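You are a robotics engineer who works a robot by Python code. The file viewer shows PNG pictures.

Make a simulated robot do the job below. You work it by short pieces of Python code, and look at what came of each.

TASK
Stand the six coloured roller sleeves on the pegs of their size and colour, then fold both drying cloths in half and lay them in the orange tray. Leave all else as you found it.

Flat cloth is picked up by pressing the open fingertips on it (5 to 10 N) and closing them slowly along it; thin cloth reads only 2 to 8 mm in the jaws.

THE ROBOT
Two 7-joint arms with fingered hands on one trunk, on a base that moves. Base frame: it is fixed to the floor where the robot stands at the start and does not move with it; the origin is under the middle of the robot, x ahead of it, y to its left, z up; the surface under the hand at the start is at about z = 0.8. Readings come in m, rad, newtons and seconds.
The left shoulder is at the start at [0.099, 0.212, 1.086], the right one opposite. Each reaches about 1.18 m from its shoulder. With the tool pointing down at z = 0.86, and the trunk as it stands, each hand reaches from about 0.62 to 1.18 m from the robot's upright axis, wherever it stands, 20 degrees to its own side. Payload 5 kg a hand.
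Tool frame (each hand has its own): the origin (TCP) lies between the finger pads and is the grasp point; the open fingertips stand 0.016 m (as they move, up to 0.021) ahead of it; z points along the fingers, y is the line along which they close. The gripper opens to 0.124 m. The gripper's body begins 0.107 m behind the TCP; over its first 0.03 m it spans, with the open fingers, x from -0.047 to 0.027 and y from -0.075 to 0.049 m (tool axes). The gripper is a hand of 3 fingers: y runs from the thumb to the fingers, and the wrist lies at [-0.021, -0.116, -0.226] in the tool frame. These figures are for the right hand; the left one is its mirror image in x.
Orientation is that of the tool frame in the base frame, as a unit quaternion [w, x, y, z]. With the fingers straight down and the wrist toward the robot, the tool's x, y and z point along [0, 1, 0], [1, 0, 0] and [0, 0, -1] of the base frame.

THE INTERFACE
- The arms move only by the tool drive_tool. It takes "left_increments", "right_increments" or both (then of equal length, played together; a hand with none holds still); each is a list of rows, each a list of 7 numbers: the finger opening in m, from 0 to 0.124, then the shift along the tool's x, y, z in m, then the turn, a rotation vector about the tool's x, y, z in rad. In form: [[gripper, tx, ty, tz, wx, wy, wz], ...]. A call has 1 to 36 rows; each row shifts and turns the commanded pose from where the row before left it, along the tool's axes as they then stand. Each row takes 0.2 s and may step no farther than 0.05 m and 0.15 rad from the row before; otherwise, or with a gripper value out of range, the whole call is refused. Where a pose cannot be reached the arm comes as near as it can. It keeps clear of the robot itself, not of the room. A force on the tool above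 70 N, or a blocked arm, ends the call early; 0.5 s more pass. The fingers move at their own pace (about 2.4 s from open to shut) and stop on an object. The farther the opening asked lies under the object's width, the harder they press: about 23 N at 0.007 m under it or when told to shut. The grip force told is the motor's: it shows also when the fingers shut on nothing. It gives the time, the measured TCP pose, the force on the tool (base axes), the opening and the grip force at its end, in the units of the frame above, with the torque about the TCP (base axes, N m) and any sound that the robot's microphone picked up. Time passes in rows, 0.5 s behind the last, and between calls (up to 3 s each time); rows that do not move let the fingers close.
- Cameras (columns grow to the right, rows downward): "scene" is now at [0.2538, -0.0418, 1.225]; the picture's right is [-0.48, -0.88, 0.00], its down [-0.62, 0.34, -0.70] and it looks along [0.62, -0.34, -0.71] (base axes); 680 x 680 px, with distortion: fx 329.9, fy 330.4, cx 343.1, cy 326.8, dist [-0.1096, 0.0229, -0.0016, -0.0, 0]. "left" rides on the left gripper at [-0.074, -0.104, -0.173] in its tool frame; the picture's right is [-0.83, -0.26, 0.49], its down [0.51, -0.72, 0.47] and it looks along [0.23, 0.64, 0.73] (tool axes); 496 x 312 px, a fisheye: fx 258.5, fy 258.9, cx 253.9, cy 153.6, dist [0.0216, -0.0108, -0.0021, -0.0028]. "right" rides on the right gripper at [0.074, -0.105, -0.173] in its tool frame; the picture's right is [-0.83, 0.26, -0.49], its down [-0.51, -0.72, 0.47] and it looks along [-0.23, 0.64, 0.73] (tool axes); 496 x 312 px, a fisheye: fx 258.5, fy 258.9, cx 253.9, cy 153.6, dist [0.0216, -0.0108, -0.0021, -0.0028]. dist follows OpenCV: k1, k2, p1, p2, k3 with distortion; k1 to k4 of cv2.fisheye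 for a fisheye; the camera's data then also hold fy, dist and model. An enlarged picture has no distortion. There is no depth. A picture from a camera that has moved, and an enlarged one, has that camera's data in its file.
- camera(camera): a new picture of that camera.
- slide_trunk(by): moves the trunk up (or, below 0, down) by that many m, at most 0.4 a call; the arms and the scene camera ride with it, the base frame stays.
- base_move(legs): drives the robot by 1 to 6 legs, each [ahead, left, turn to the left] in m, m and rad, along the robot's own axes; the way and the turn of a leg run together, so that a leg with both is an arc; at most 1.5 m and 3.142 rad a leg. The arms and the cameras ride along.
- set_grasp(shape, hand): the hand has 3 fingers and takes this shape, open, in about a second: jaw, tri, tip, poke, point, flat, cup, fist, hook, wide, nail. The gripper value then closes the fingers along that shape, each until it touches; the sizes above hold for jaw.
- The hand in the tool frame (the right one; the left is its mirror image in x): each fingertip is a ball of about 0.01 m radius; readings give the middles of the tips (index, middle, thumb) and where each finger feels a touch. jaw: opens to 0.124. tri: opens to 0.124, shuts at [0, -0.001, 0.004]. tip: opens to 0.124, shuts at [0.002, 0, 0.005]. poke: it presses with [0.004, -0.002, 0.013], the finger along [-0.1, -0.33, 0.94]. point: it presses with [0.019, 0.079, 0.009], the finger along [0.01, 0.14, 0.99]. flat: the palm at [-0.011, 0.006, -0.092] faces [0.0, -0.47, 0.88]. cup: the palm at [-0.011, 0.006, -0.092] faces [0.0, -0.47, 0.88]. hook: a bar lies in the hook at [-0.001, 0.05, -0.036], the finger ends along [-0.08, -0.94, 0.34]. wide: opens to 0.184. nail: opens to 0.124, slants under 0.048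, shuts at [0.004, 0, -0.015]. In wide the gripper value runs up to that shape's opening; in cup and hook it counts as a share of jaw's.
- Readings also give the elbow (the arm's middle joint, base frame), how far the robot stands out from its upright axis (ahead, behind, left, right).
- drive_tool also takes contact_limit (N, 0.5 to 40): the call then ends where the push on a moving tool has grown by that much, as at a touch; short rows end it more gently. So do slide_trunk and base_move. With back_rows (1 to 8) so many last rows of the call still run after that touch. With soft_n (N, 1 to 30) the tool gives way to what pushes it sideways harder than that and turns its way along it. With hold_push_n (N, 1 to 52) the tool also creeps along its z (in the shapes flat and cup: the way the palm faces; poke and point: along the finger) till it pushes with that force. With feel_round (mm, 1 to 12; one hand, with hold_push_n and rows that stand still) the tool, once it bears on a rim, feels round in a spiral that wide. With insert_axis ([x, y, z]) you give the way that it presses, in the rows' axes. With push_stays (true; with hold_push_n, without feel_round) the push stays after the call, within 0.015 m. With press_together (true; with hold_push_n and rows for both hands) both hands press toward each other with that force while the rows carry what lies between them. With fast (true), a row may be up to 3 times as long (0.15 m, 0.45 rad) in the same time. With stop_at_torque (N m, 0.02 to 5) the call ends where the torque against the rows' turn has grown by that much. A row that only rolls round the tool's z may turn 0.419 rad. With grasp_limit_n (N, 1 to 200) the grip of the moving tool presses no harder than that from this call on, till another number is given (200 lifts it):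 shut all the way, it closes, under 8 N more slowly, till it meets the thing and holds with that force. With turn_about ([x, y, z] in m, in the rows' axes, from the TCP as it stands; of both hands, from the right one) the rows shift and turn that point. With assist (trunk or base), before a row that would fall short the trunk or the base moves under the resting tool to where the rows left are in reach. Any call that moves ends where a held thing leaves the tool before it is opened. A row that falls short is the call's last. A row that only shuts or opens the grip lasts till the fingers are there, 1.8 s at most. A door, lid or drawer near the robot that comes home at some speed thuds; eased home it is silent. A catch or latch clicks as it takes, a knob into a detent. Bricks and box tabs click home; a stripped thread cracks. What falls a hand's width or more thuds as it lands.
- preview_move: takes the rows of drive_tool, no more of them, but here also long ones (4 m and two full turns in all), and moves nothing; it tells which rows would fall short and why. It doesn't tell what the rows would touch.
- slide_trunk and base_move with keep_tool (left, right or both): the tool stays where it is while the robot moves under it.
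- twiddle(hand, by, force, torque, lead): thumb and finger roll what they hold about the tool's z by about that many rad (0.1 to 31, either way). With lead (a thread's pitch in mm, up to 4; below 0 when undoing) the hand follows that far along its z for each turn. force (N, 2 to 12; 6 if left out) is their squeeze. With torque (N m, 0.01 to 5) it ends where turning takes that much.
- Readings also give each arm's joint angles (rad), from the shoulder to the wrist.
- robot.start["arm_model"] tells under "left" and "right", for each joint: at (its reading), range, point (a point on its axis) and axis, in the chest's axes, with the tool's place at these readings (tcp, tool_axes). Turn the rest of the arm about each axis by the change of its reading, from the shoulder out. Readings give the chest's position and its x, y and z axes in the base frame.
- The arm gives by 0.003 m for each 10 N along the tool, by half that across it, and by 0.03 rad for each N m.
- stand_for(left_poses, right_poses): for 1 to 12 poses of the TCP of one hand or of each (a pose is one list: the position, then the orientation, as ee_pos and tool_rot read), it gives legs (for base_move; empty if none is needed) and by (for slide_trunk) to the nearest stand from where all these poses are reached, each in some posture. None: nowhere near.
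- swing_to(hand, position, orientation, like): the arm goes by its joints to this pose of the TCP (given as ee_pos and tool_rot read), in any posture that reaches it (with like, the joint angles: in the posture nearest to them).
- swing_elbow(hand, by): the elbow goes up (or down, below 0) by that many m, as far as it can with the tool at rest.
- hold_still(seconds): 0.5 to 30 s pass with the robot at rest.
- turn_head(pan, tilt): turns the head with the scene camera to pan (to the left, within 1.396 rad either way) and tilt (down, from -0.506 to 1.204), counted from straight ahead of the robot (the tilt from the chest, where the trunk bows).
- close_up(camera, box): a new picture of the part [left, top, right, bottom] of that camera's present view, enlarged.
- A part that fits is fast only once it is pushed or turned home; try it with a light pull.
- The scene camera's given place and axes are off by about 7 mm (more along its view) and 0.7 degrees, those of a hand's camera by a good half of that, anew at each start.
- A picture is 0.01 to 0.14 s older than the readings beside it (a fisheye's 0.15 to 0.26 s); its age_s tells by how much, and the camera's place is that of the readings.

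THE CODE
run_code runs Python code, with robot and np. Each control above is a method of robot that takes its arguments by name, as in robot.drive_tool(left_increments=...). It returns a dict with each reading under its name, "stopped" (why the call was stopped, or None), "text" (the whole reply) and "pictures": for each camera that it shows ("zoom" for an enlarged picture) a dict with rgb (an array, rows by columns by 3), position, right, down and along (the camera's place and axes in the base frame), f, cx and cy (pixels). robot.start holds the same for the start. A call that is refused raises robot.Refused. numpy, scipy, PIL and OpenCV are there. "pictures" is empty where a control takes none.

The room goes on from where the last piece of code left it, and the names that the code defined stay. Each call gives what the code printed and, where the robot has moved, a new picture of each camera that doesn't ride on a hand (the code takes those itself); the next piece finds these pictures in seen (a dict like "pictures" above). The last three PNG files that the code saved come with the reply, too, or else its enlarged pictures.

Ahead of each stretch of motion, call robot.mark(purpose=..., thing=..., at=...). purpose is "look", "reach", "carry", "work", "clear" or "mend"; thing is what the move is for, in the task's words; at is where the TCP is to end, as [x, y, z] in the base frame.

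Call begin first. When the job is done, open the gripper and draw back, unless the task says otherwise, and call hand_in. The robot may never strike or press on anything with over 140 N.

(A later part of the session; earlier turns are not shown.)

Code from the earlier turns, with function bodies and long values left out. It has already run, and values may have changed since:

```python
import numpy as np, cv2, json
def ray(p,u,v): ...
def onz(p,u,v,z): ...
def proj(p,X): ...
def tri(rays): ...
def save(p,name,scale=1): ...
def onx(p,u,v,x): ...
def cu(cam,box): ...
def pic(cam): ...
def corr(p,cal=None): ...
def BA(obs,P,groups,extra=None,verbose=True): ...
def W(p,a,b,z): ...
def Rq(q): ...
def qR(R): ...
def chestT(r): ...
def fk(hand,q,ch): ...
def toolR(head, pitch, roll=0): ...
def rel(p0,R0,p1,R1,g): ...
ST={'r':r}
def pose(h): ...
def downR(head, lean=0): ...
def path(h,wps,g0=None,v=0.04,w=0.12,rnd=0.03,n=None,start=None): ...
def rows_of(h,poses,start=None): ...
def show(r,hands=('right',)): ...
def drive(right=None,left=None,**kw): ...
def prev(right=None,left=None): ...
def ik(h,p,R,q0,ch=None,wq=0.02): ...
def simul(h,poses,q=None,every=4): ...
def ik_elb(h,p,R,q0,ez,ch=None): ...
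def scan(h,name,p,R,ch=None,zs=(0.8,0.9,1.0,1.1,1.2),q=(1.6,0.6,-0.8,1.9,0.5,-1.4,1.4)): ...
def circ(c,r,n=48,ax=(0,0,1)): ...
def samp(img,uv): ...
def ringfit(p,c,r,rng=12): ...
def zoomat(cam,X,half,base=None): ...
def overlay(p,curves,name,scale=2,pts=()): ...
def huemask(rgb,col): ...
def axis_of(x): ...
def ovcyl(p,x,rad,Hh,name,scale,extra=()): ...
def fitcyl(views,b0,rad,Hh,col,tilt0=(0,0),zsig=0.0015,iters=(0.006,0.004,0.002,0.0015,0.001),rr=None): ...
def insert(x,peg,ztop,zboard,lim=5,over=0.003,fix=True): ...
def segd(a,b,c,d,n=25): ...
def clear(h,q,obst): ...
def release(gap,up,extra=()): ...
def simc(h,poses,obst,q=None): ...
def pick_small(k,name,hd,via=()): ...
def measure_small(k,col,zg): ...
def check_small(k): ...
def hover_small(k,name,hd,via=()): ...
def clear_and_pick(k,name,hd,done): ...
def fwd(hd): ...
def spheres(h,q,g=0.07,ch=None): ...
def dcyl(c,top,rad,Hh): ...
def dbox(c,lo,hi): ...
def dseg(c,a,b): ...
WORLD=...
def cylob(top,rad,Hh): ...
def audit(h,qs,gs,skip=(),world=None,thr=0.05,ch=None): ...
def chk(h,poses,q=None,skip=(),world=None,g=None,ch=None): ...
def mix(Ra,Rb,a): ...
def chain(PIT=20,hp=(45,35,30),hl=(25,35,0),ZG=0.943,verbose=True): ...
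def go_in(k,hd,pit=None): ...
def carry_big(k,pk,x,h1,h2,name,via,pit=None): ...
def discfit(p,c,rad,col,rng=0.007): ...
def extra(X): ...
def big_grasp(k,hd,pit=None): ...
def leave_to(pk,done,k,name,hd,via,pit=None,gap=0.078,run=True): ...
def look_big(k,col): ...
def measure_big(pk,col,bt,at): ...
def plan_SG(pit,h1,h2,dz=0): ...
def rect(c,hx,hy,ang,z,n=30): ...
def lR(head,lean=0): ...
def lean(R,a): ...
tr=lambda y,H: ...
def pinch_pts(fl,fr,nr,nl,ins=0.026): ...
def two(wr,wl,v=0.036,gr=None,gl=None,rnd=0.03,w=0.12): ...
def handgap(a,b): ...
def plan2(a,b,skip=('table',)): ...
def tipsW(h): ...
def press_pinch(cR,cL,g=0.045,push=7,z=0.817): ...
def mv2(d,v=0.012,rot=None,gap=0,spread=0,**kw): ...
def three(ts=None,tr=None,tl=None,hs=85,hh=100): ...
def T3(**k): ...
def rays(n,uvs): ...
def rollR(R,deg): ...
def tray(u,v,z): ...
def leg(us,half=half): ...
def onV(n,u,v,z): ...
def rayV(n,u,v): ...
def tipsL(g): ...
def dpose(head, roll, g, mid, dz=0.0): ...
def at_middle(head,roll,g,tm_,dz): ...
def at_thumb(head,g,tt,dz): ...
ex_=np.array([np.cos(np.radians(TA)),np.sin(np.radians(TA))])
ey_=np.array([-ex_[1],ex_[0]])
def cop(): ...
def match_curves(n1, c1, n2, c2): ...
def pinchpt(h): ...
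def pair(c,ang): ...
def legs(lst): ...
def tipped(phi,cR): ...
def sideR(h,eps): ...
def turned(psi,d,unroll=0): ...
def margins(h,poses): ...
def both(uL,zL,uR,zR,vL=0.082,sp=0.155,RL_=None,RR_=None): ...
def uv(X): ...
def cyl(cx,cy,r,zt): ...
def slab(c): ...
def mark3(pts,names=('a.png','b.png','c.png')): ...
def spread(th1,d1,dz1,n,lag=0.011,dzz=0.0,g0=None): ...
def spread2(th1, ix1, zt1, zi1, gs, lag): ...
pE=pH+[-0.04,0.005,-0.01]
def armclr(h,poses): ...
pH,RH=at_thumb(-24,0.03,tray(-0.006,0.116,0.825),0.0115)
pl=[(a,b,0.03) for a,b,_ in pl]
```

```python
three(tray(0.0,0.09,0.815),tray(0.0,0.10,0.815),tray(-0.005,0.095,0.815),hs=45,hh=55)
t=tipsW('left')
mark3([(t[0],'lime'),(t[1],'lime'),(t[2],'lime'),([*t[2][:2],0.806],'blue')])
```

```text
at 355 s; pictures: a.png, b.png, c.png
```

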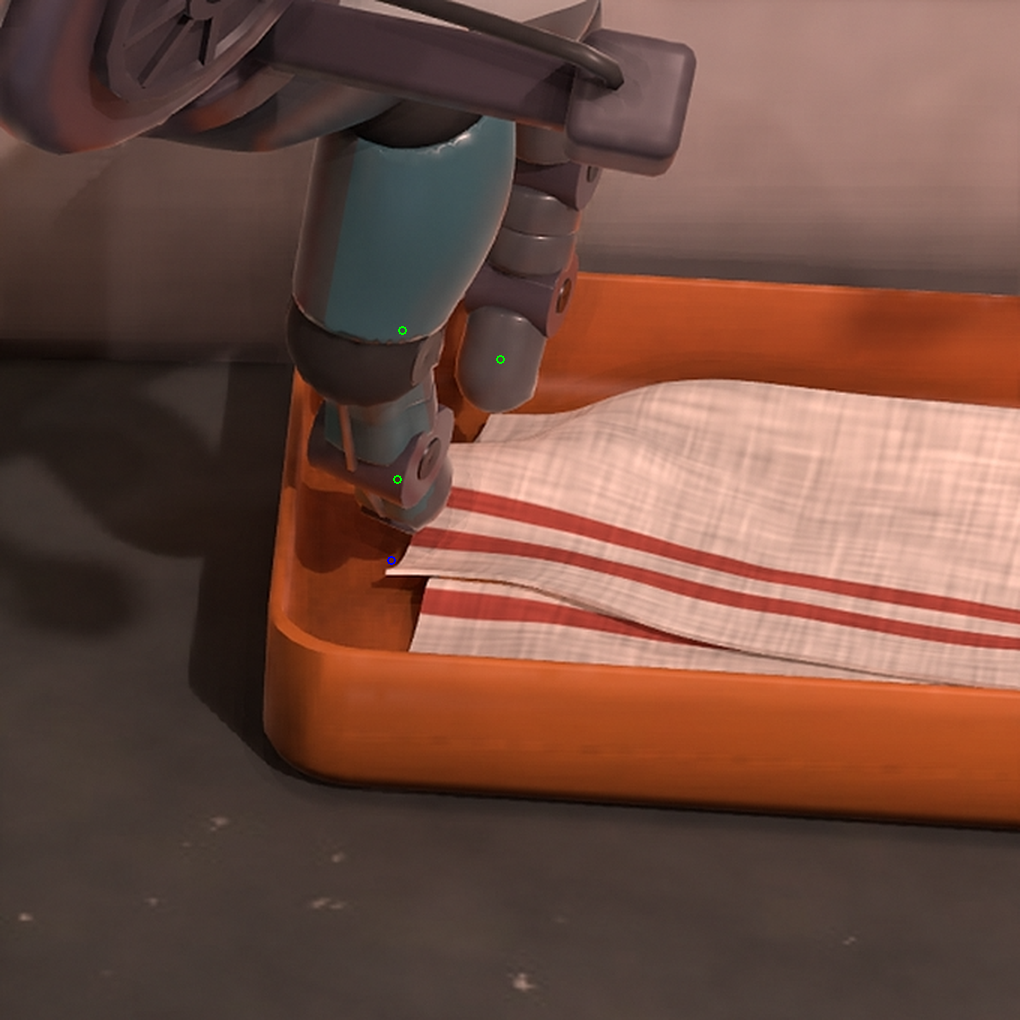

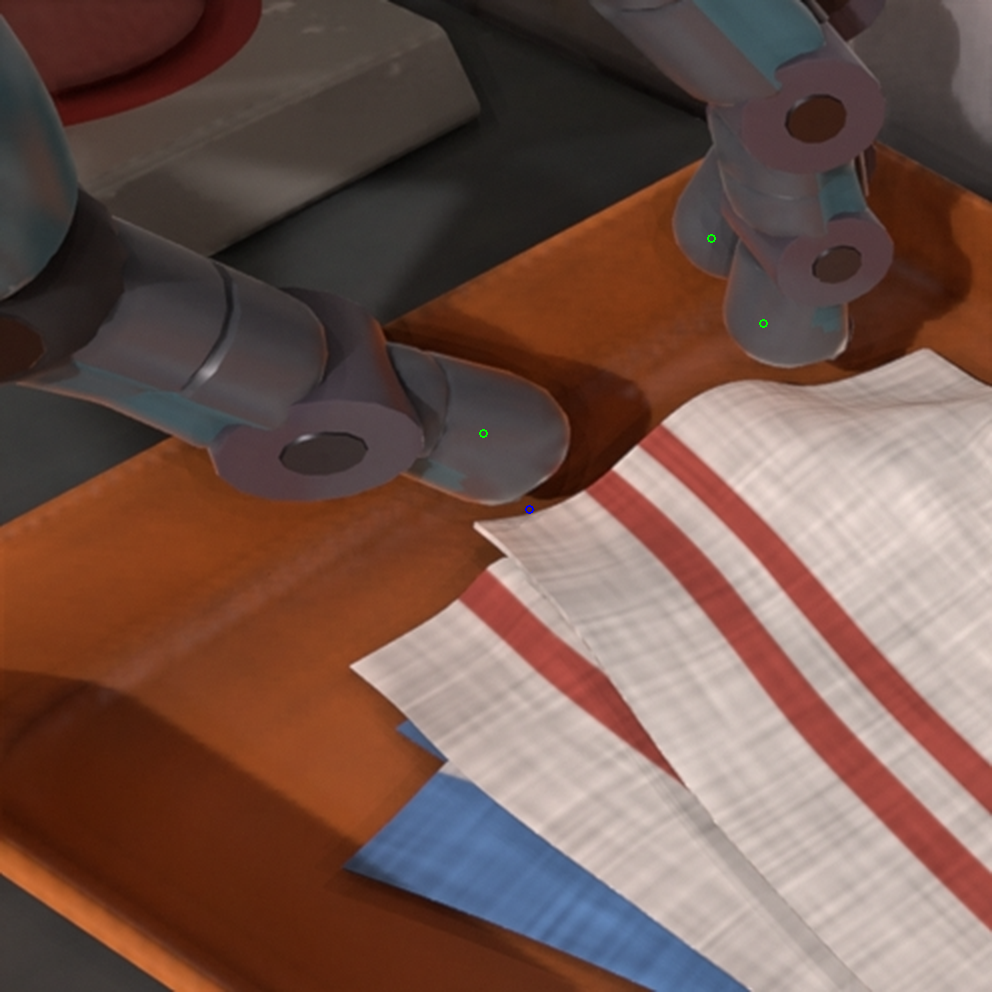

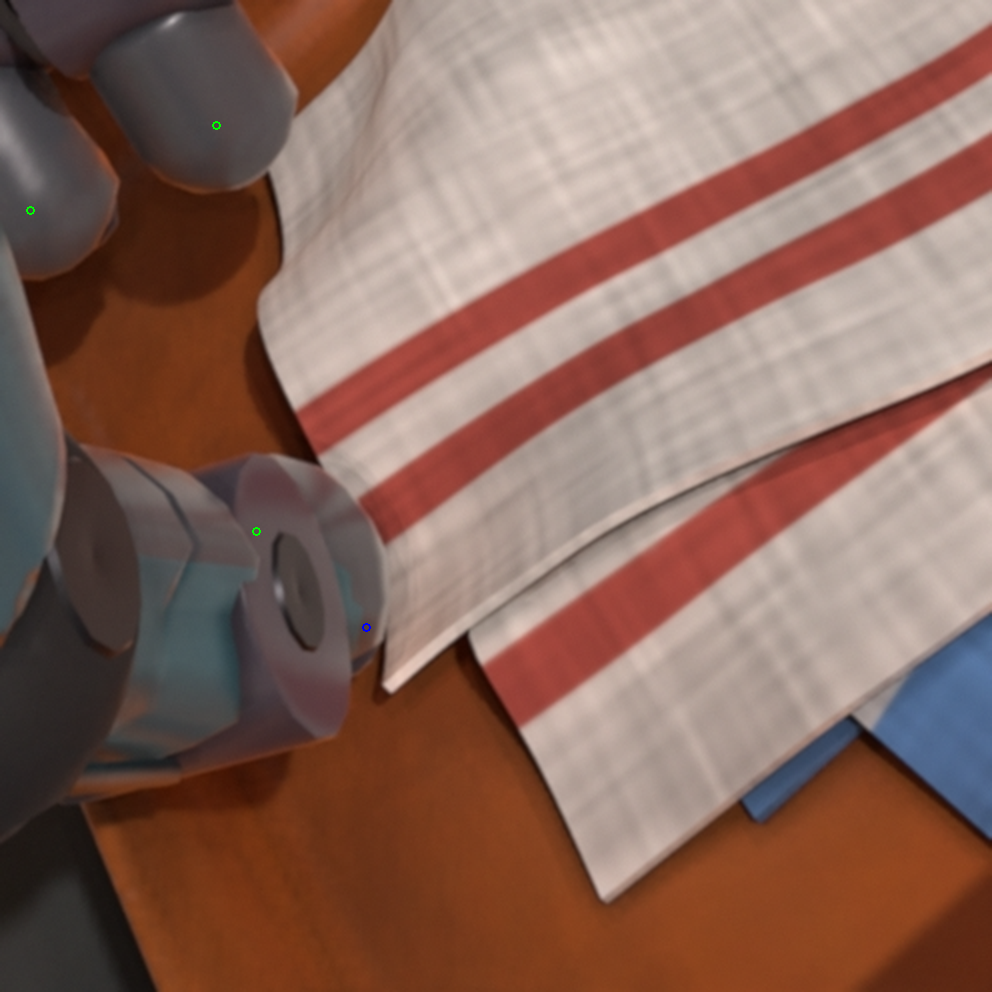

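```python
for k,a in dict(BL=dict(r=(350,665),l=(605,902)),TL=dict(s=(386,573),r=(474,523),l=(388,691)),blueBL=dict(r=(396,729),l=(760,822)),
  Tst1near=dict(s=(408,545),r=(584,490),l=(387,543)),Tst1far=dict(r=(611,470),l=(358,499)),Tst2far=dict(r=(663,423),l=(296,413)),Bst1near=dict(s=(420,616),r=(459,599),l=(523,728)),Bst1far=dict(s=(426,589),r=(488,571),l=(485,666)),F=dict(s=(487,415),r=(926,348))).items():
    X,e=T3(**a);print(k,uv(X),e)
for z in (0.804,0.807,0.81):print(z,uv(onV('l',469,630,z)),uv(onV('r',507,556,z)),uv(onV('l',387,610,z)),uv(onV('r',540,512,z)))
```

```text
BL [-0.0392  0.1125  0.8027] [0.8 0.8]
TL [-0.0119  0.1169  0.8081] [0.3 1.  0.7]
blueBL [-0.0437  0.0976  0.8025] [0.7 0.7]
Tst1near [0.0032 0.1106 0.8062] [1.2 1.2 2. ]
Tst1far [0.0075 0.1085 0.8093] [1. 1.]
Tst2far [0.019  0.1079 0.8126] [0.7 0.7]
Bst1near [-0.0226  0.1091  0.8043] [0.3 0.8 0.6]
Bst1far [-0.0172  0.108   0.8075] [0.  0.6 0.5]
F [0.0664 0.0931 0.8042] [0.2 0.2]
0.804 [-0.0109  0.1074  0.804 ] [-0.0119  0.1118  0.804 ] [-0.0023  0.1129  0.804 ] [-0.0025  0.1154  0.804 ]
0.807 [-0.0132  0.107   0.807 ] [-0.0129  0.1092  0.807 ] [-0.0048  0.1125  0.807 ] [-0.0036  0.1128  0.807 ]
0.81 [-0.0156  0.1067  0.81  ] [-0.0138  0.1067  0.81  ] [-0.0072  0.112   0.81  ] [-0.0046  0.1102  0.81  ]
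at 355 s; pictures: none, as the robot has not moved
```

```python
p,R=pose('left');th=tipsW('left')[2]
d1=tray(-0.0055,0.115,0.8143)-th;dd=np.array([*(-0.026*ex_+0.002*ey_),0])
pl=[(p+d1*[1,1,0.45],R,0.03),(p+d1*[1,1,0.8],R,0.03),(p+d1,R,0.03),(p+d1,R,0.03)]+[(p+d1+dd*f,R,0.03) for f in (0.12,0.33,0.58,0.83,1.0)]
robot.mark(purpose='work',thing='white drying cloth',at=[float(x) for x in pl[-1][0]])
r=drive(left=rows_of('left',pl))
print([uv(t) for t in tipsW('left')]);cop()
```

```text
t 357.5 stopped: None
left pos [0.9594, -0.3612, 0.8274] rot [0.105, 0.832, 0.54, 0.069] F [2.2, 1.0, 8.0] gap 0.03 grip 0.1 elbow [0.5325, 0.052, 0.9126] q [1.782, 0.325, -1.056, 1.415, 0.651, -1.059, 0.564]
   left_touch : [None, None, [-0.0044, -0.0287, 0.0156]]
   left joints allow a turn about the tool's z of : [1.92, -2.443]
[array([0.0086, 0.0926, 0.8295]), array([0.0176, 0.1145, 0.8277]), array([-0.0329,  0.1156,  0.8185])]
right [ 0.4  1.  -0.1] [-0.03  0.   -0.02] cop 0.064 0.46 [[0.9777, -0.5507, 0.8439], [0.9842, -0.5724, 0.8356], [0.9721, -0.5607, 0.8422]]
left [2.2 1.  8. ] [ 0.06  0.12 -0.02] cop -0.019 0.006 [[0.9786, -0.3783, 0.8295], [0.9892, -0.3572, 0.8277], [0.9389, -0.3523, 0.8185]]
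at 357 s; pictures: scene
```

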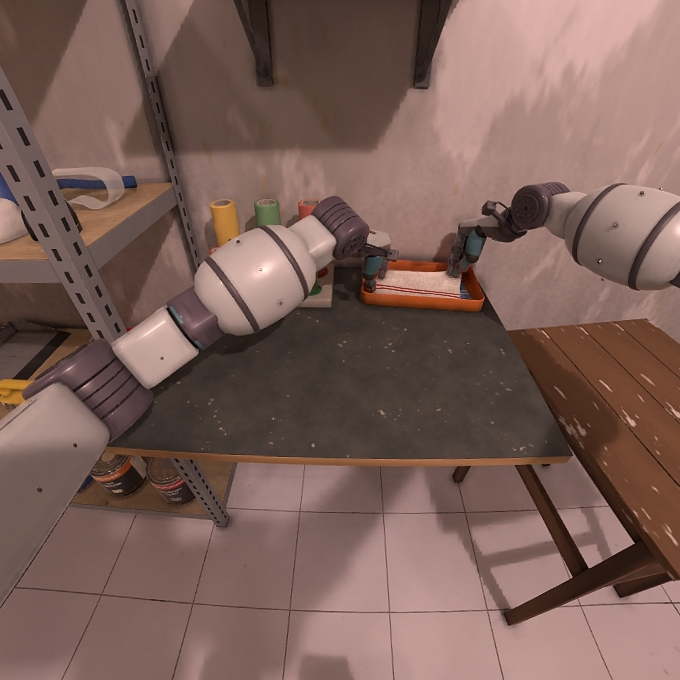

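```python
three(tray(0.0,0.06,0.815),tray(-0.005,0.085,0.815),tray(-0.015,0.085,0.815),hs=55,hh=65)
```

```text
at 357 s; pictures: a.png, b.png, c.png
```

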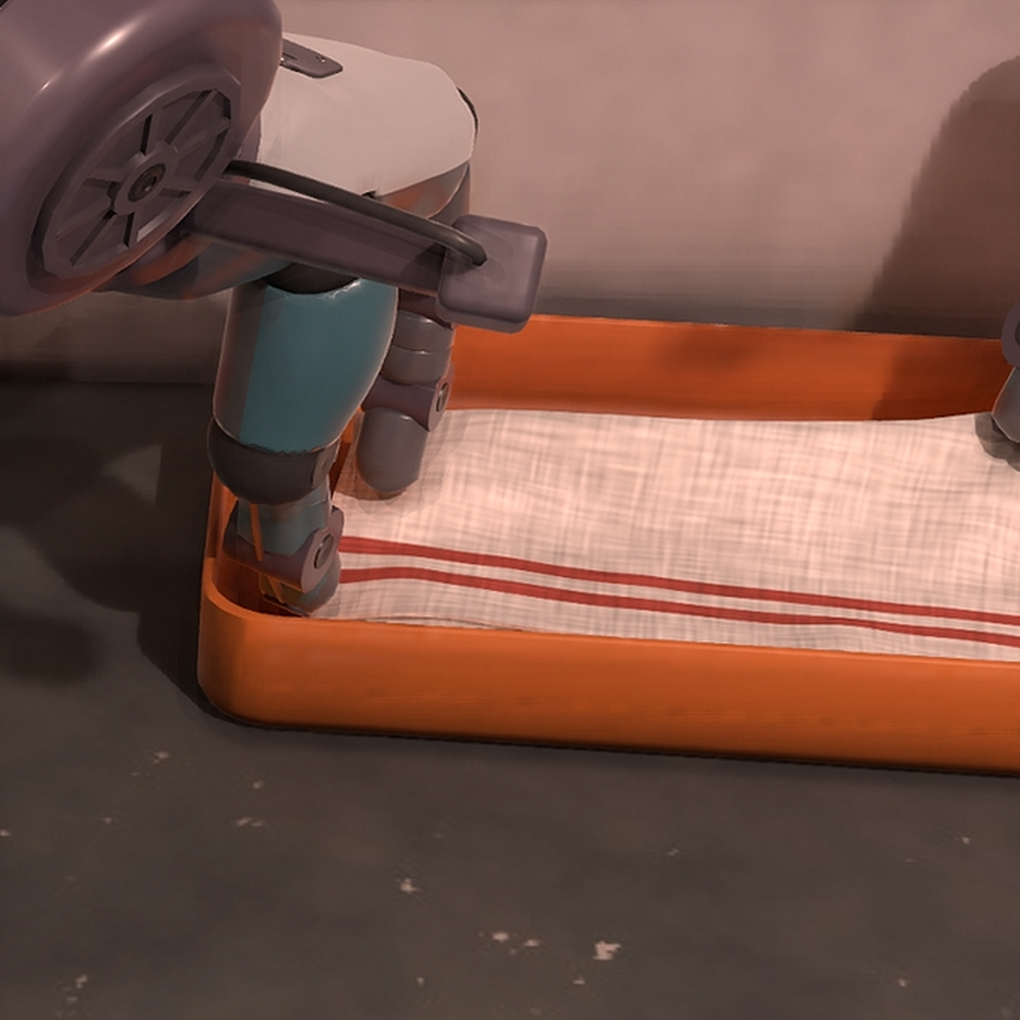

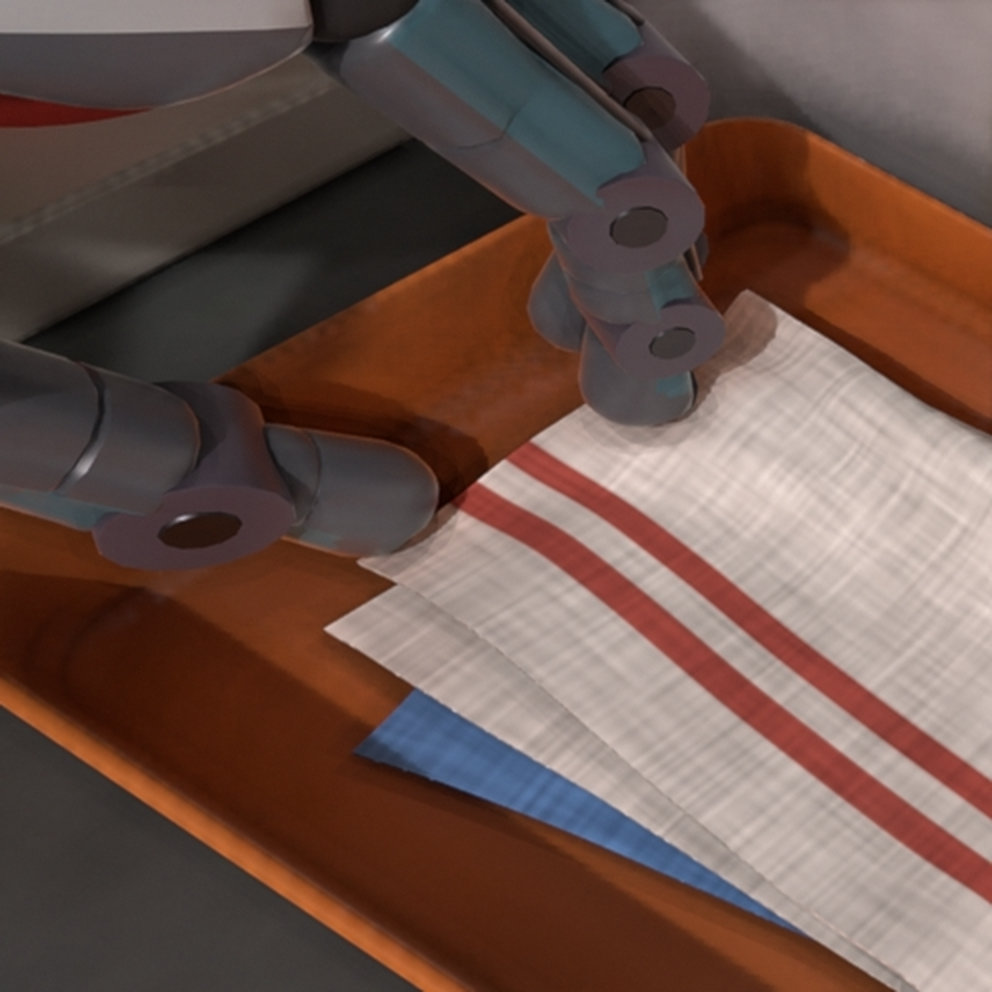

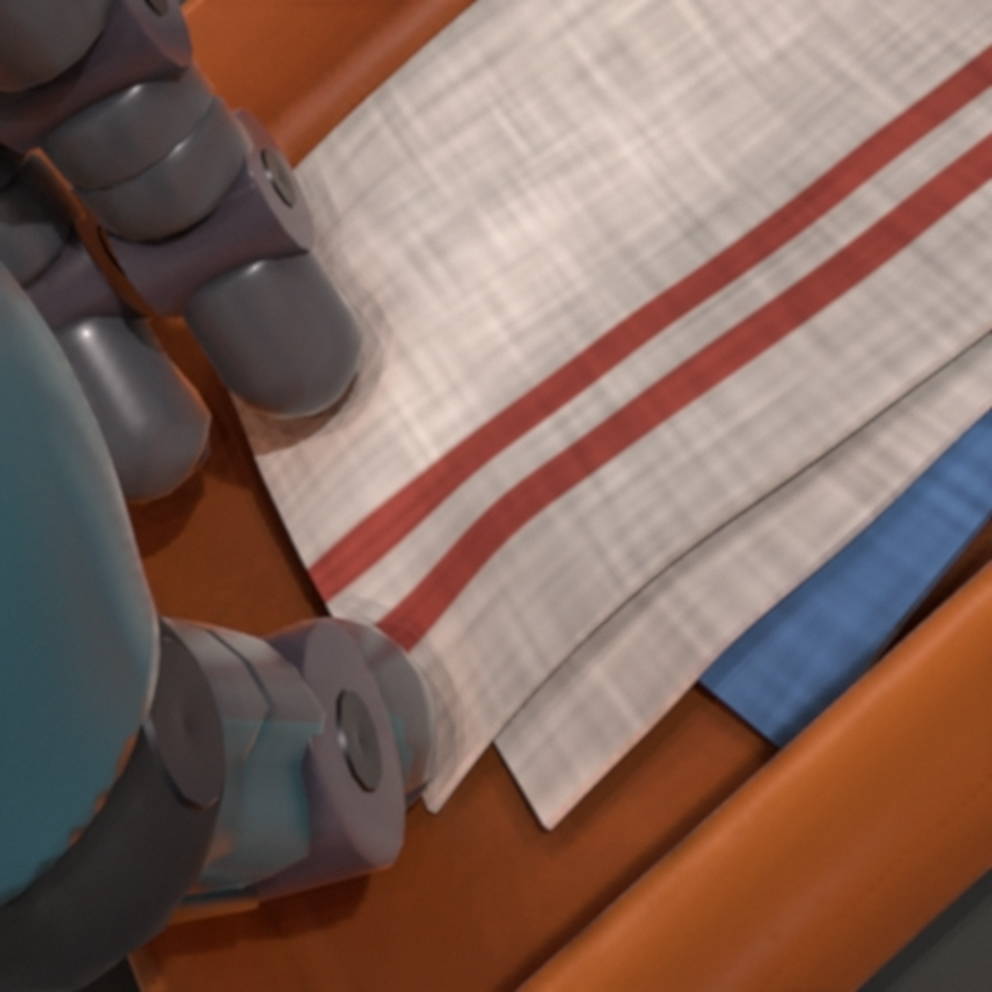

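```python
for k,a in dict(BL=dict(r=(324,629),l=(548,830)),TL=dict(r=(358,562),l=(433,813)),Tst2far=dict(r=(531,442),l=(309,569)),F=dict(r=(748,290),s=(358,412))).items():
    X,e=T3(**a);print(k,uv(X),e)
print('blueTL',uv(onV('r',354,751,0.804)))
for z in (0.81,0.815,0.82,0.825):print(z,'F',uv(onV('r',748,290,z)),'edge',uv(onV('r',590,402,z)),uv(onV('l',240,420,z)))
```

```text
BL [-0.0509  0.1054  0.8058] [0.1 0.1]
TL [-0.0383  0.1144  0.8044] [0. 0.]
Tst2far [-0.0045  0.1089  0.811 ] [0.3 0.3]
F [0.0459 0.1007 0.8198] [0.3 0.3]
blueTL [-0.0641  0.0827  0.804 ]
0.81 F [0.0523 0.1096 0.81  ] edge [0.0092 0.1092 0.81  ] [0.0279 0.1052 0.81  ]
0.815 F [0.0492 0.1053 0.815 ] edge [0.0071 0.1049 0.815 ] [0.0216 0.1046 0.815 ]
0.82 F [0.0461 0.101  0.82  ] edge [0.005  0.1006 0.82  ] [0.0153 0.104  0.82  ]
0.825 F [0.043  0.0967 0.825 ] edge [0.0028 0.0963 0.825 ] [0.009  0.1034 0.825 ]
at 357 s; pictures: none, as the robot has not moved
```

```python
X,e=T3(r=(200,530),l=(358,738),s=(322,551));print('knuckle face',uv(X),e)
print('near rim inner',[uv(onV('l',u,v,0.829)) for u,v in((525,985),(780,748),(990,560))],[uv(onV('s',u,v,0.829)) for u,v in((300,616),(600,634),(1000,660))])
print('far rim',[uv(onV('s',u,v,0.829)) for u,v in((600,318),(990,338))])
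print('disc edge',uv(T3(r=(95,535),l=(395,850))[0]))
```

```text
knuckle face [-0.0517  0.1115  0.8344] [0.4 1.1 0.9]
near rim inner [array([-0.0775,  0.1118,  0.829 ]), array([-0.0779,  0.0828,  0.829 ]), array([-0.0788,  0.0591,  0.829 ])] [array([-0.0755,  0.117 ,  0.829 ]), array([-0.0775,  0.0432,  0.829 ]), array([-0.0811, -0.0535,  0.829 ])]
far rim [array([0.0901, 0.0308, 0.829 ]), array([ 0.0873, -0.0803,  0.829 ])]
disc edge [-0.0625  0.1149  0.8382]
at 357 s; pictures: none, as the robot has not moved
```

```python
p,R=pose('left');dd=np.array([*(-0.0105*ex_-0.0005*ey_),0.0008])
pl=[(p+dd*f,R,0.03) for f in (0.3,0.7,1.0)]
robot.mark(purpose='work',thing='white drying cloth',at=[float(x) for x in pl[-1][0]])
r=drive(left=rows_of('left',pl))
print([uv(t) for t in tipsW('left')]);cop()
```

```text
t 358.6 stopped: None
left pos [0.9488, -0.3601, 0.8289] rot [0.105, 0.832, 0.54, 0.069] F [1.0, -1.0, 5.6] gap 0.0307 grip 0.0 elbow [0.528, 0.0585, 0.9102] q [1.773, 0.337, -1.052, 1.452, 0.642, -1.079, 0.579]
   left_touch : [None, None, [-0.0039, -0.0307, 0.0167]]
   left joints allow a turn about the tool's z of : [1.92, -2.618]
[array([-0.002 ,  0.0929,  0.831 ]), array([0.007 , 0.1148, 0.8292]), array([-0.0464,  0.1166,  0.8188])]
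right [-0.1  0.7  0.3] [0.02 0.01 0.05] cop -0.028 0.029 [[0.9778, -0.5506, 0.8439], [0.9843, -0.5723, 0.8356], [0.9722, -0.5606, 0.8422]]
left [ 1.  -1.   5.6] [0.   0.17 0.  ] cop -0.033 0.003 [[0.968, -0.3772, 0.831], [0.9786, -0.3561, 0.8292], [0.9255, -0.3503, 0.8188]]
at 359 s; pictures: scene
```

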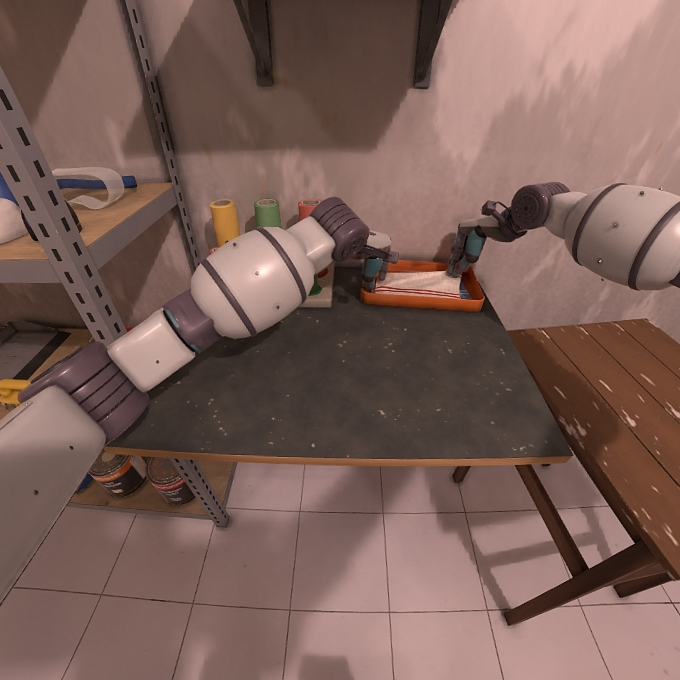

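```python
three(tray(0.0,0.06,0.815),tray(-0.005,0.085,0.815),tray(-0.015,0.085,0.815),hs=55,hh=65)
```

```text
at 359 s; pictures: a.png, b.png, c.png
```

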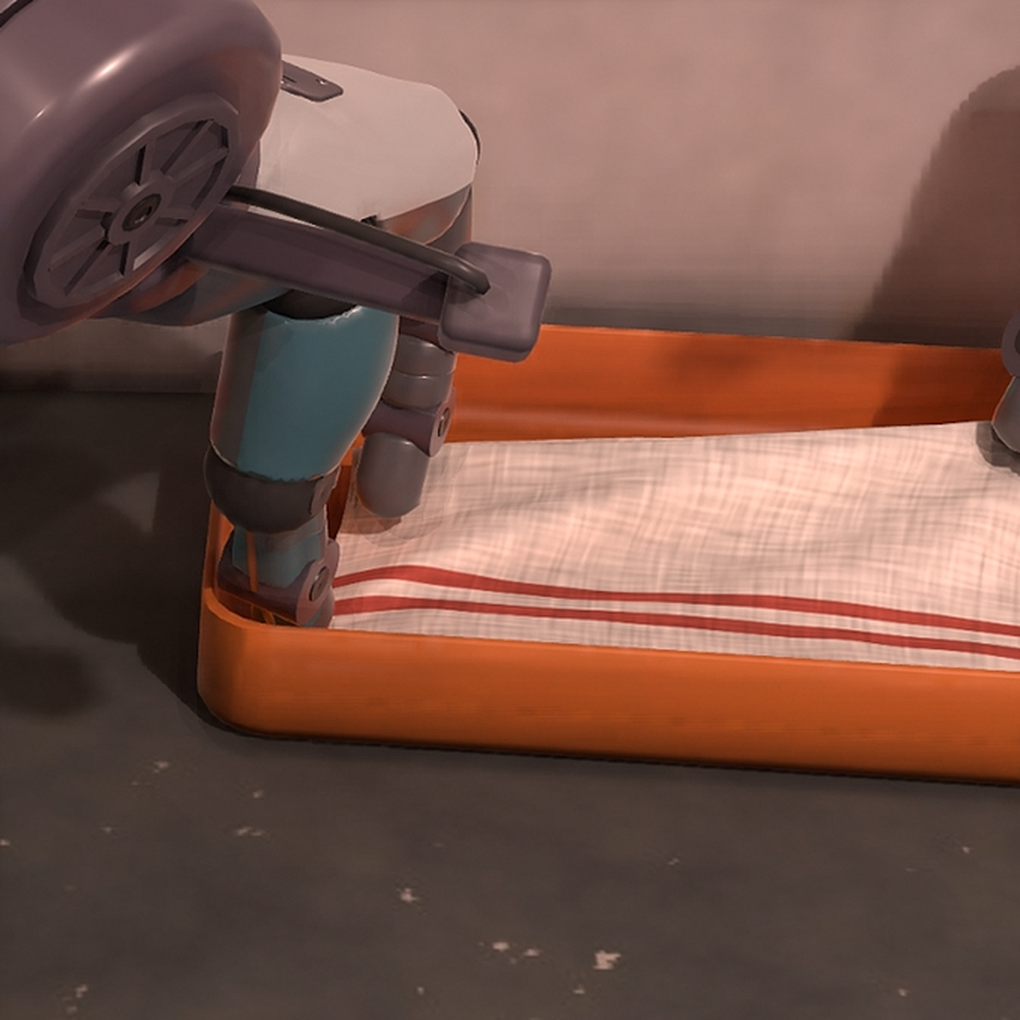

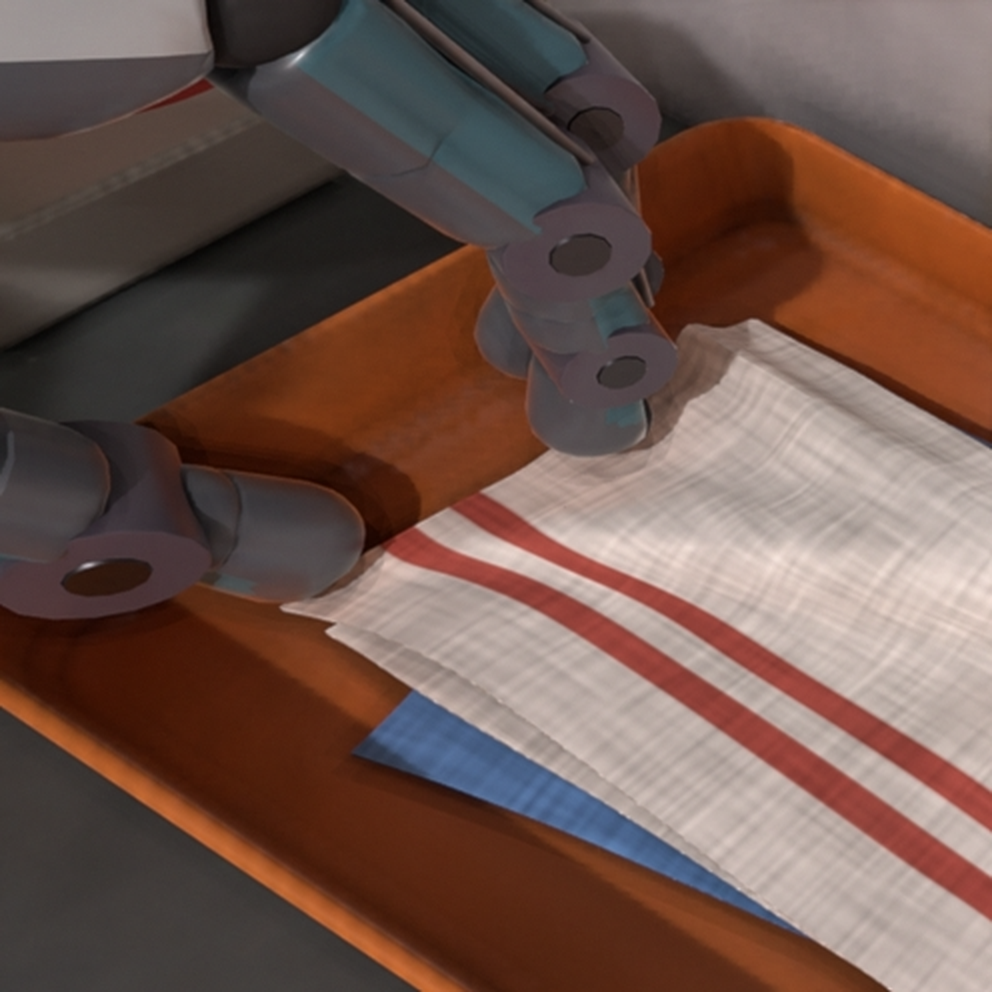

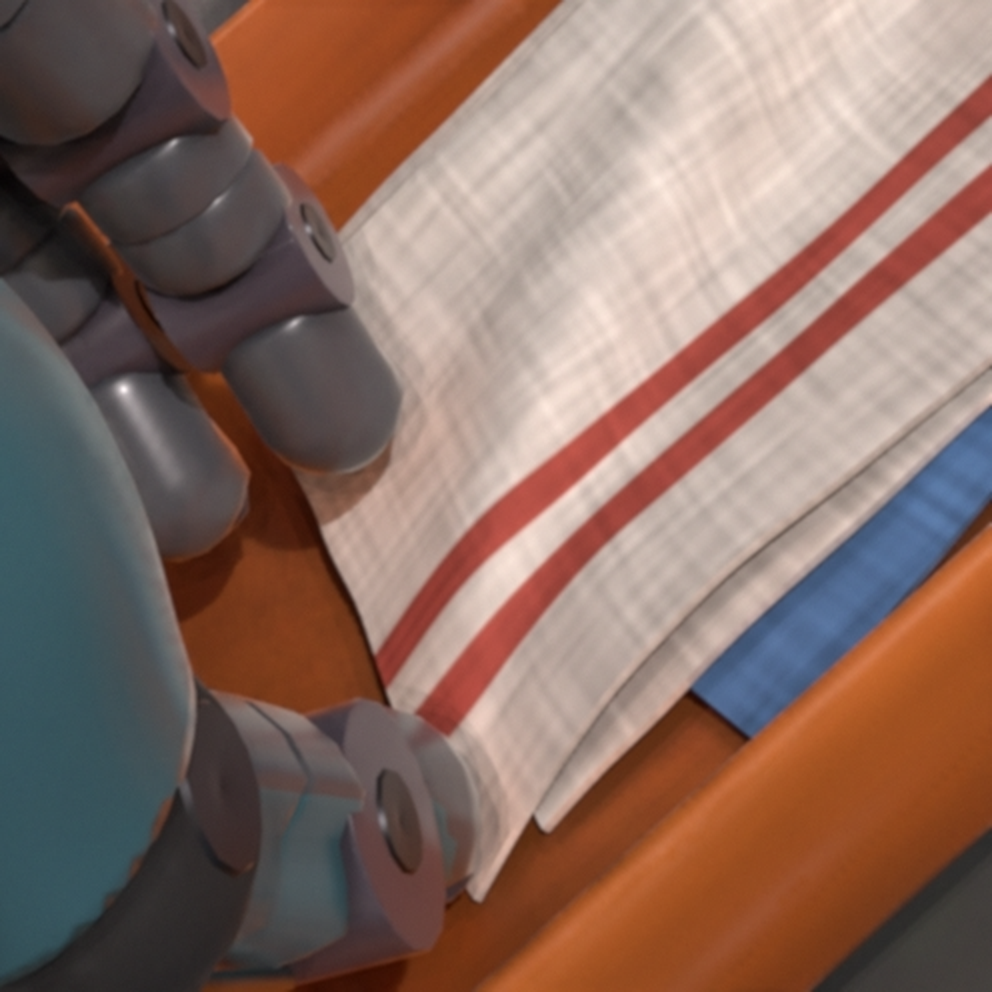

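```python
p,R=pose('right')
pr=[(p+[-0.002,0,0],R,0.03),(p+[-0.004,0,0],R,0.03),(p+[-0.005,0,0.001],R,0.03),(p+[-0.005,0,0.003],R,0.03),(p+[-0.006,0,0.012],R,0.03),(p+[-0.008,0,0.026],R,0.03),(p+[-0.011,0,0.04],R,0.03),(p+[-0.013,0,0.048],R,0.03)]
q,Rl=pose('left')
pl=[(q+np.array(d),Rl,0.03) for d in ([0.0005,0,0.002],[0.001,0,0.006],[0.002,0,0.013],[0.002,0,0.024],[0.001,-0.001,0.036],[0,-0.002,0.047],[-0.001,-0.003,0.056],[-0.002,-0.004,0.06])]
chk('left',pl);chk('right',pr);handgap(pr,pl)
robot.mark(purpose='clear',thing='white drying cloth',at=[float(x) for x in pr[-1][0]])
r=drive(right=rows_of('right',pr),left=rows_of('left',pl))
```

```text
near: {'table': (0.007, 'tip', 0)} | joint margin 0.73 j2 | max step 0.02 | q [ 1.84  0.33 -1.03  1.47  0.69 -1.15  0.57] elb [0.54 0.05 0.94]
  near: {'table': (0.025, 'tip', 0), 'wall': (0.015, 'mcp', 0)} | joint margin 0.75 j1 | max step 0.02 | q [ 2.22  0.83 -1.57  1.31  1.54 -0.85  0.5 ] elb [ 0.45 -0.82  1.09]
  between hands (0.139, 'cam', 'cam', 6)
t 360.7 stopped: None
right pos [0.972, -0.5582, 0.8912] rot [-0.097, 0.67, 0.727, 0.112] F [0.1, -0.4, 0.4] gap 0.0302 grip 0.0 elbow [0.4465, -0.8208, 1.0871] q [2.206, 0.827, -1.55, 1.306, 1.531, -0.859, 0.503]
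left pos [0.9466, -0.3653, 0.8845] rot [0.105, 0.832, 0.54, 0.069] F [0.4, 0.7, -0.5] gap 0.0311 grip 0.0 elbow [0.5409, 0.0519, 0.9343] q [1.836, 0.328, -1.033, 1.468, 0.686, -1.148, 0.576]
   left joints allow a turn about the tool's z of : [1.92, -1.571]
   right joints allow a turn about the tool's z of : [2.269, -1.396]
at 361 s; pictures: scene
```

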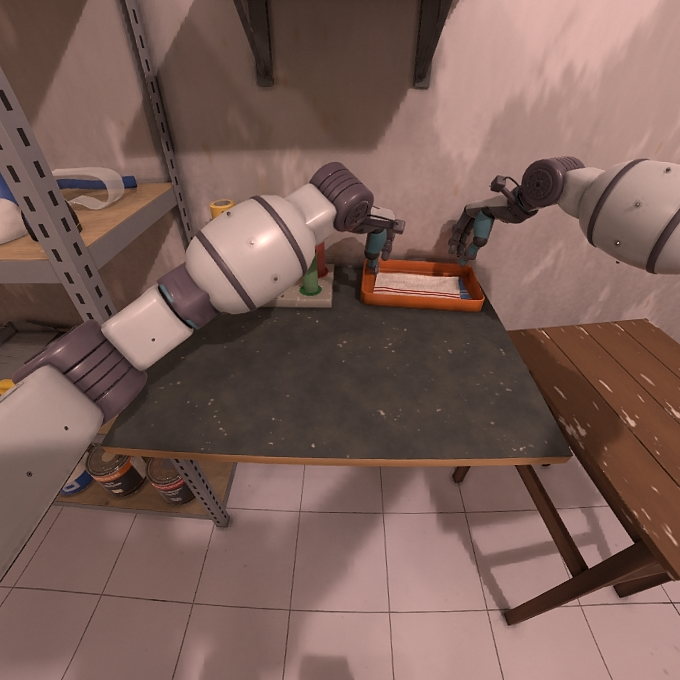

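```python
three(tray(0.0,0.0,0.815),tray(0.0,0.0,0.805),tray(-0.005,0.0,0.805),hs=85,hh=125)
```

```text
at 361 s; pictures: a.png, b.png, c.png
```

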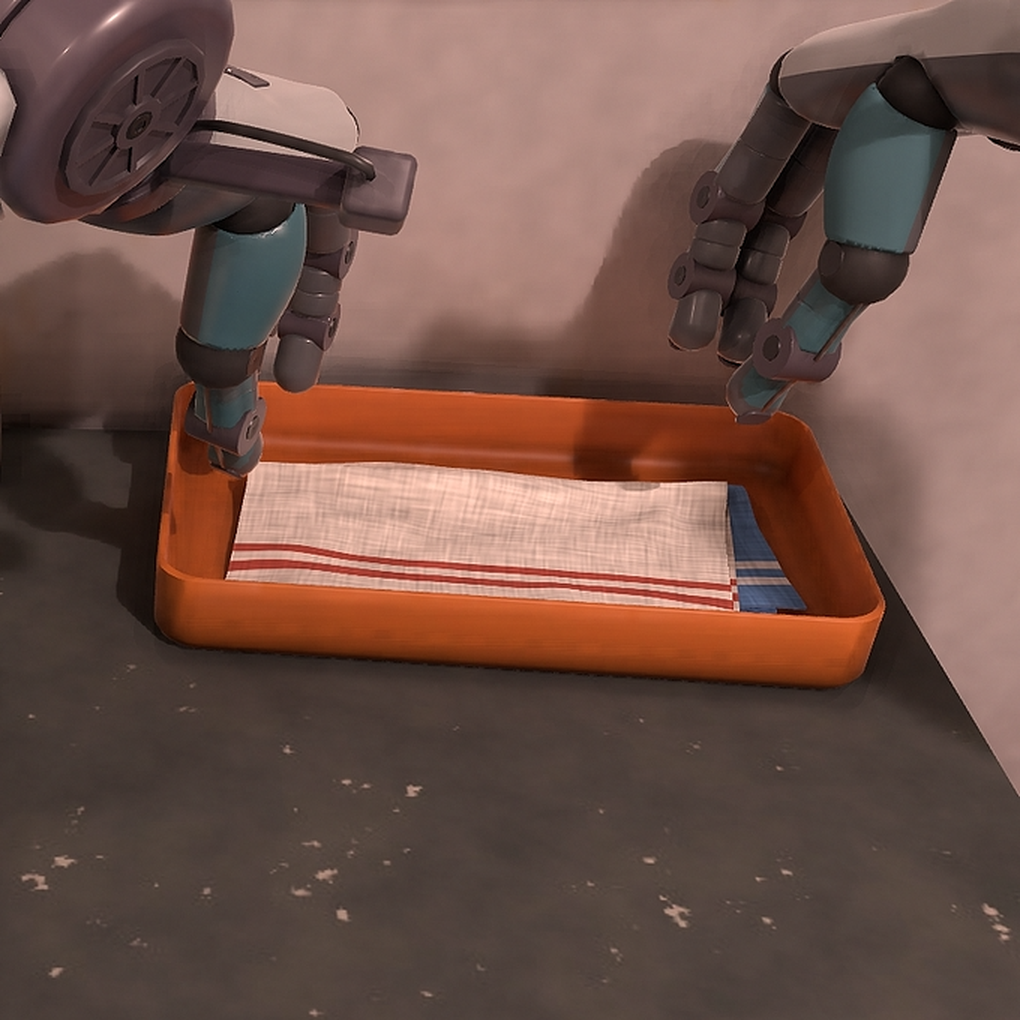

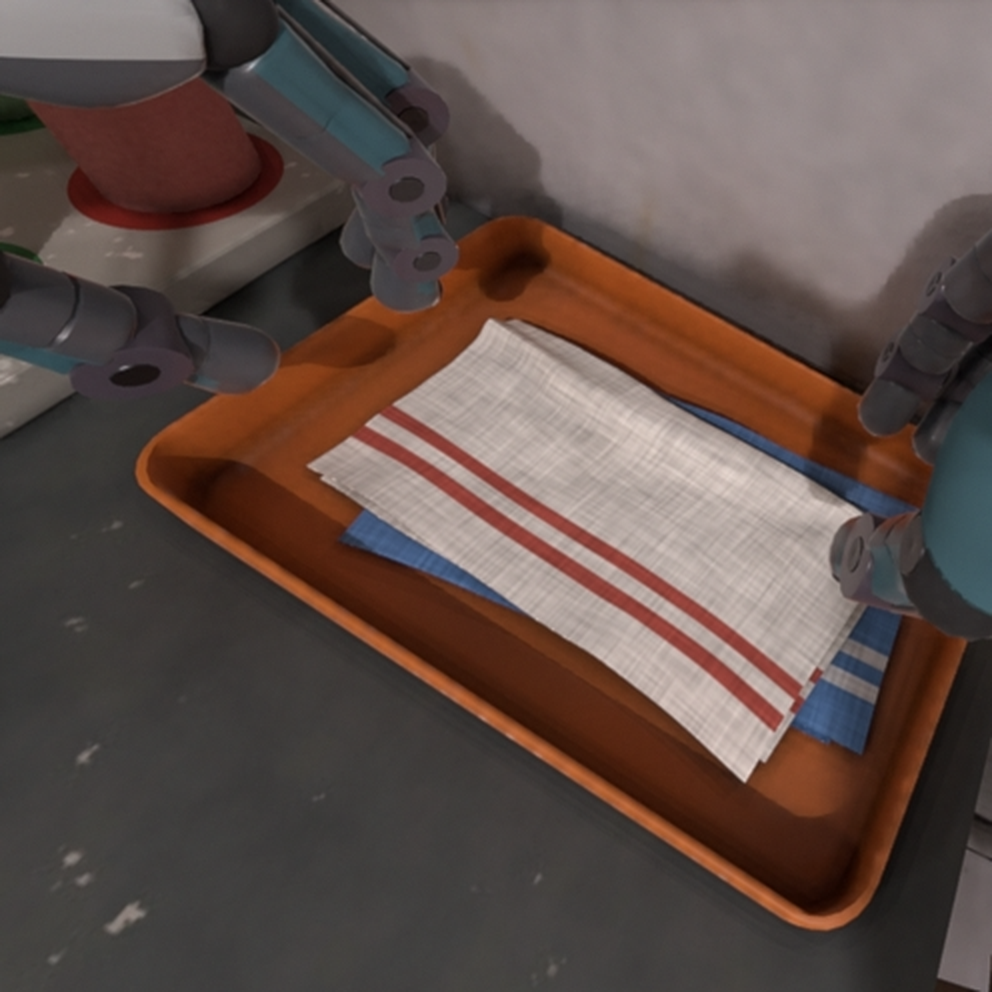

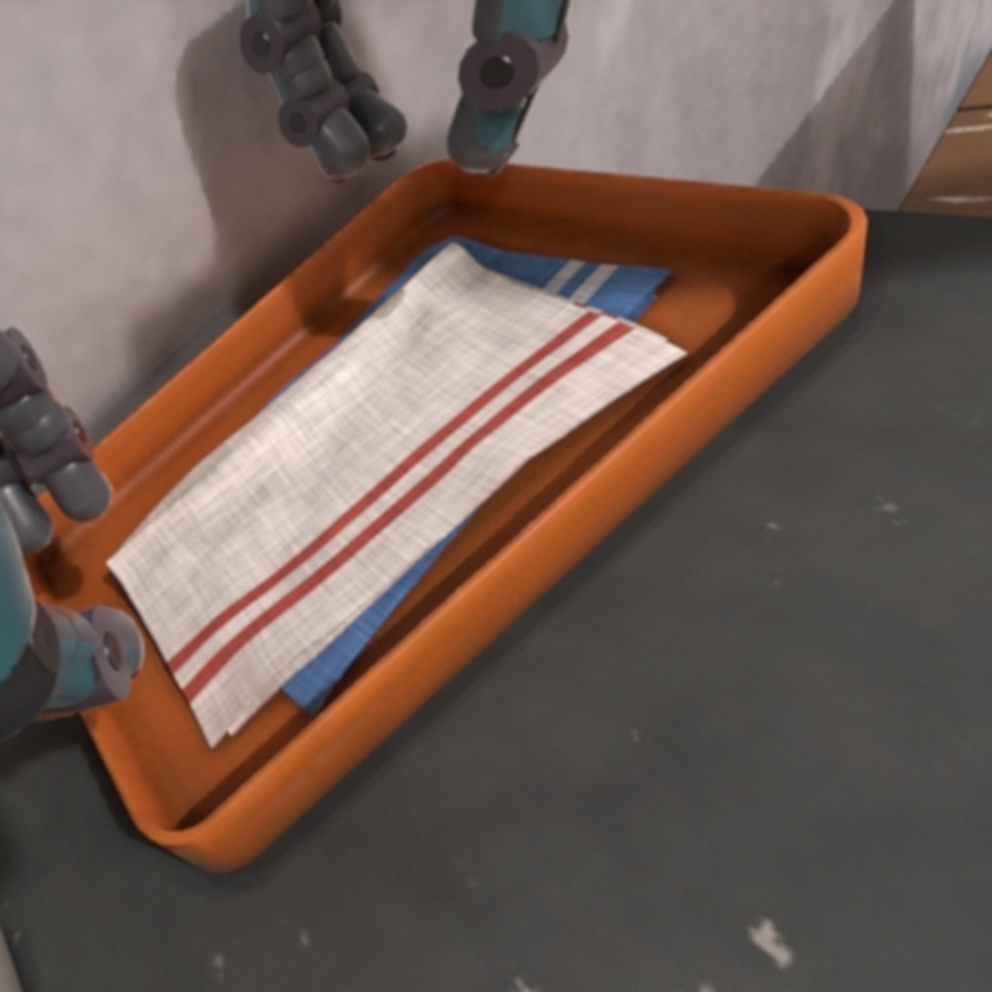

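```python
for k,a in dict(TL=dict(r=(306,467),l=(212,749)),BL=dict(r=(320,479),l=(234,735)),TR=dict(r=(745,782),l=(686,353)),BR=dict(r=(766,762),l=(668,339)),blueTL=dict(r=(340,541),l=(313,716)),blueTR=dict(r=(862,754),l=(672,269)),blueBR=dict(r=(829,742),l=(657,297)),FLtop=dict(r=(490,318),l=(107,564))).items():
    X,e=T3(**a);print(k,uv(X),e)
pR,RR0=pose('right');pL,RL0=pose('left')
wr=[(pR+[-0.05,0,0.03],RR0,0.05),([0.78,-0.58,0.95],rollR(downR(12,2),10),0.10)]
wl=[(pL+[-0.05,0,0.03],RL0,0.05),([0.77,-0.33,0.95],downR(-20,4),0.10)]
a,b=two(wr,wl,v=0.035)
chk('right',a);chk('left',b);armclr('left',b);armclr('right',a);handgap(a,b)
prev(right=rows_of('right',a),left=rows_of('left',b));print(len(a),[round(x[2],3) for x in a])
```

```text
TL [-0.0503  0.1136  0.8056] [0.7 0.7]
BL [-0.0518  0.1051  0.8058] [1.1 1.1]
TR [-0.0662 -0.09    0.8075] [0.8 0.8]
BR [-0.0584 -0.0936  0.8077] [1. 1.]
blueTL [-0.065   0.0813  0.8042] [0.7 0.7]
blueTR [-0.0418 -0.1227  0.8094] [0.9 0.9]
blueBR [-0.0436 -0.1109  0.8069] [1.4 1.4]
FLtop [0.0325 0.1023 0.8215] [0.8 0.8]
  near: {'wall': (0.027, 'mcp', 0)} | joint margin 0.64 j4 | max step 0.10 | q [ 2.32  1.17 -1.55  1.87  1.45 -1.01  0.6 ] elb [ 0.31 -0.92  1.11]
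  near: {} | joint margin 0.39 j6 | max step 0.09 | q [ 1.87  0.44 -0.99  1.9   0.83 -1.61  0.82] elb [0.53 0.11 0.96]
{} elb [0.528 0.107 0.961]
{} elb [ 0.313 -0.92   1.113]
  between hands (0.137, 'dip', 'pip', 0)
every row is in reach
left fingertips at the last pose, as now bent (base frame): [[0.79, -0.344, 0.945], [0.799, -0.322, 0.945], [0.745, -0.321, 0.943]]
right fingertips at the last pose, as now bent (base frame): [[0.801, -0.567, 0.947], [0.807, -0.59, 0.944], [0.754, -0.586, 0.945]]
8 [0.033, 0.042, 0.054, 0.065, 0.077, 0.088, 0.097, 0.1]
at 361 s; pictures: scene
```

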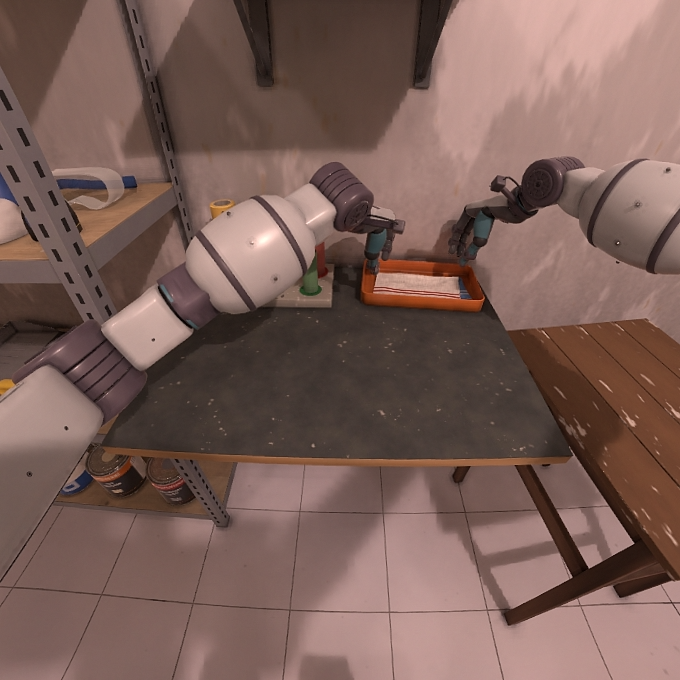

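```python
for c in ([0.53,0.05,0.94],[0.53,0.107,0.96],[0.5,0.15,0.96],[0.45,0.15,0.96],[0.55,0.15,0.96],[0.6,0.15,0.96]): print(c,round(WORLD['rack'](np.array(c))-0.075,3))
q=np.array(ST['r']['left_joint angles'])
for p,R,g in b:
    q,e=ik('left',p,R,q,None);print(min((round(WORLD['rack'](c)-rad,3),nm) for nm,c,rad in spheres('left',q,g,None)),np.round(fk('left',q,chestT(ST['r']))[2][3],3))
```

```text
[0.53, 0.05, 0.94] 0.087
[0.53, 0.107, 0.96] 0.069
[0.5, 0.15, 0.96] 0.097
[0.45, 0.15, 0.96] 0.147
[0.55, 0.15, 0.96] 0.047
[0.6, 0.15, 0.96] -0.003
(np.float64(0.077), 'elbow') [0.538 0.055 0.937]
(np.float64(0.075), 'elbow') [0.536 0.064 0.938]
(np.float64(0.073), 'elbow') [0.534 0.075 0.941]
(np.float64(0.072), 'elbow') [0.532 0.084 0.946]
(np.float64(0.071), 'elbow') [0.53  0.093 0.95 ]
(np.float64(0.071), 'elbow') [0.529 0.101 0.956]
(np.float64(0.071), 'elbow') [0.528 0.105 0.96 ]
(np.float64(0.071), 'elbow') [0.528 0.107 0.961]
at 361 s; pictures: none, as the robot has not moved
```

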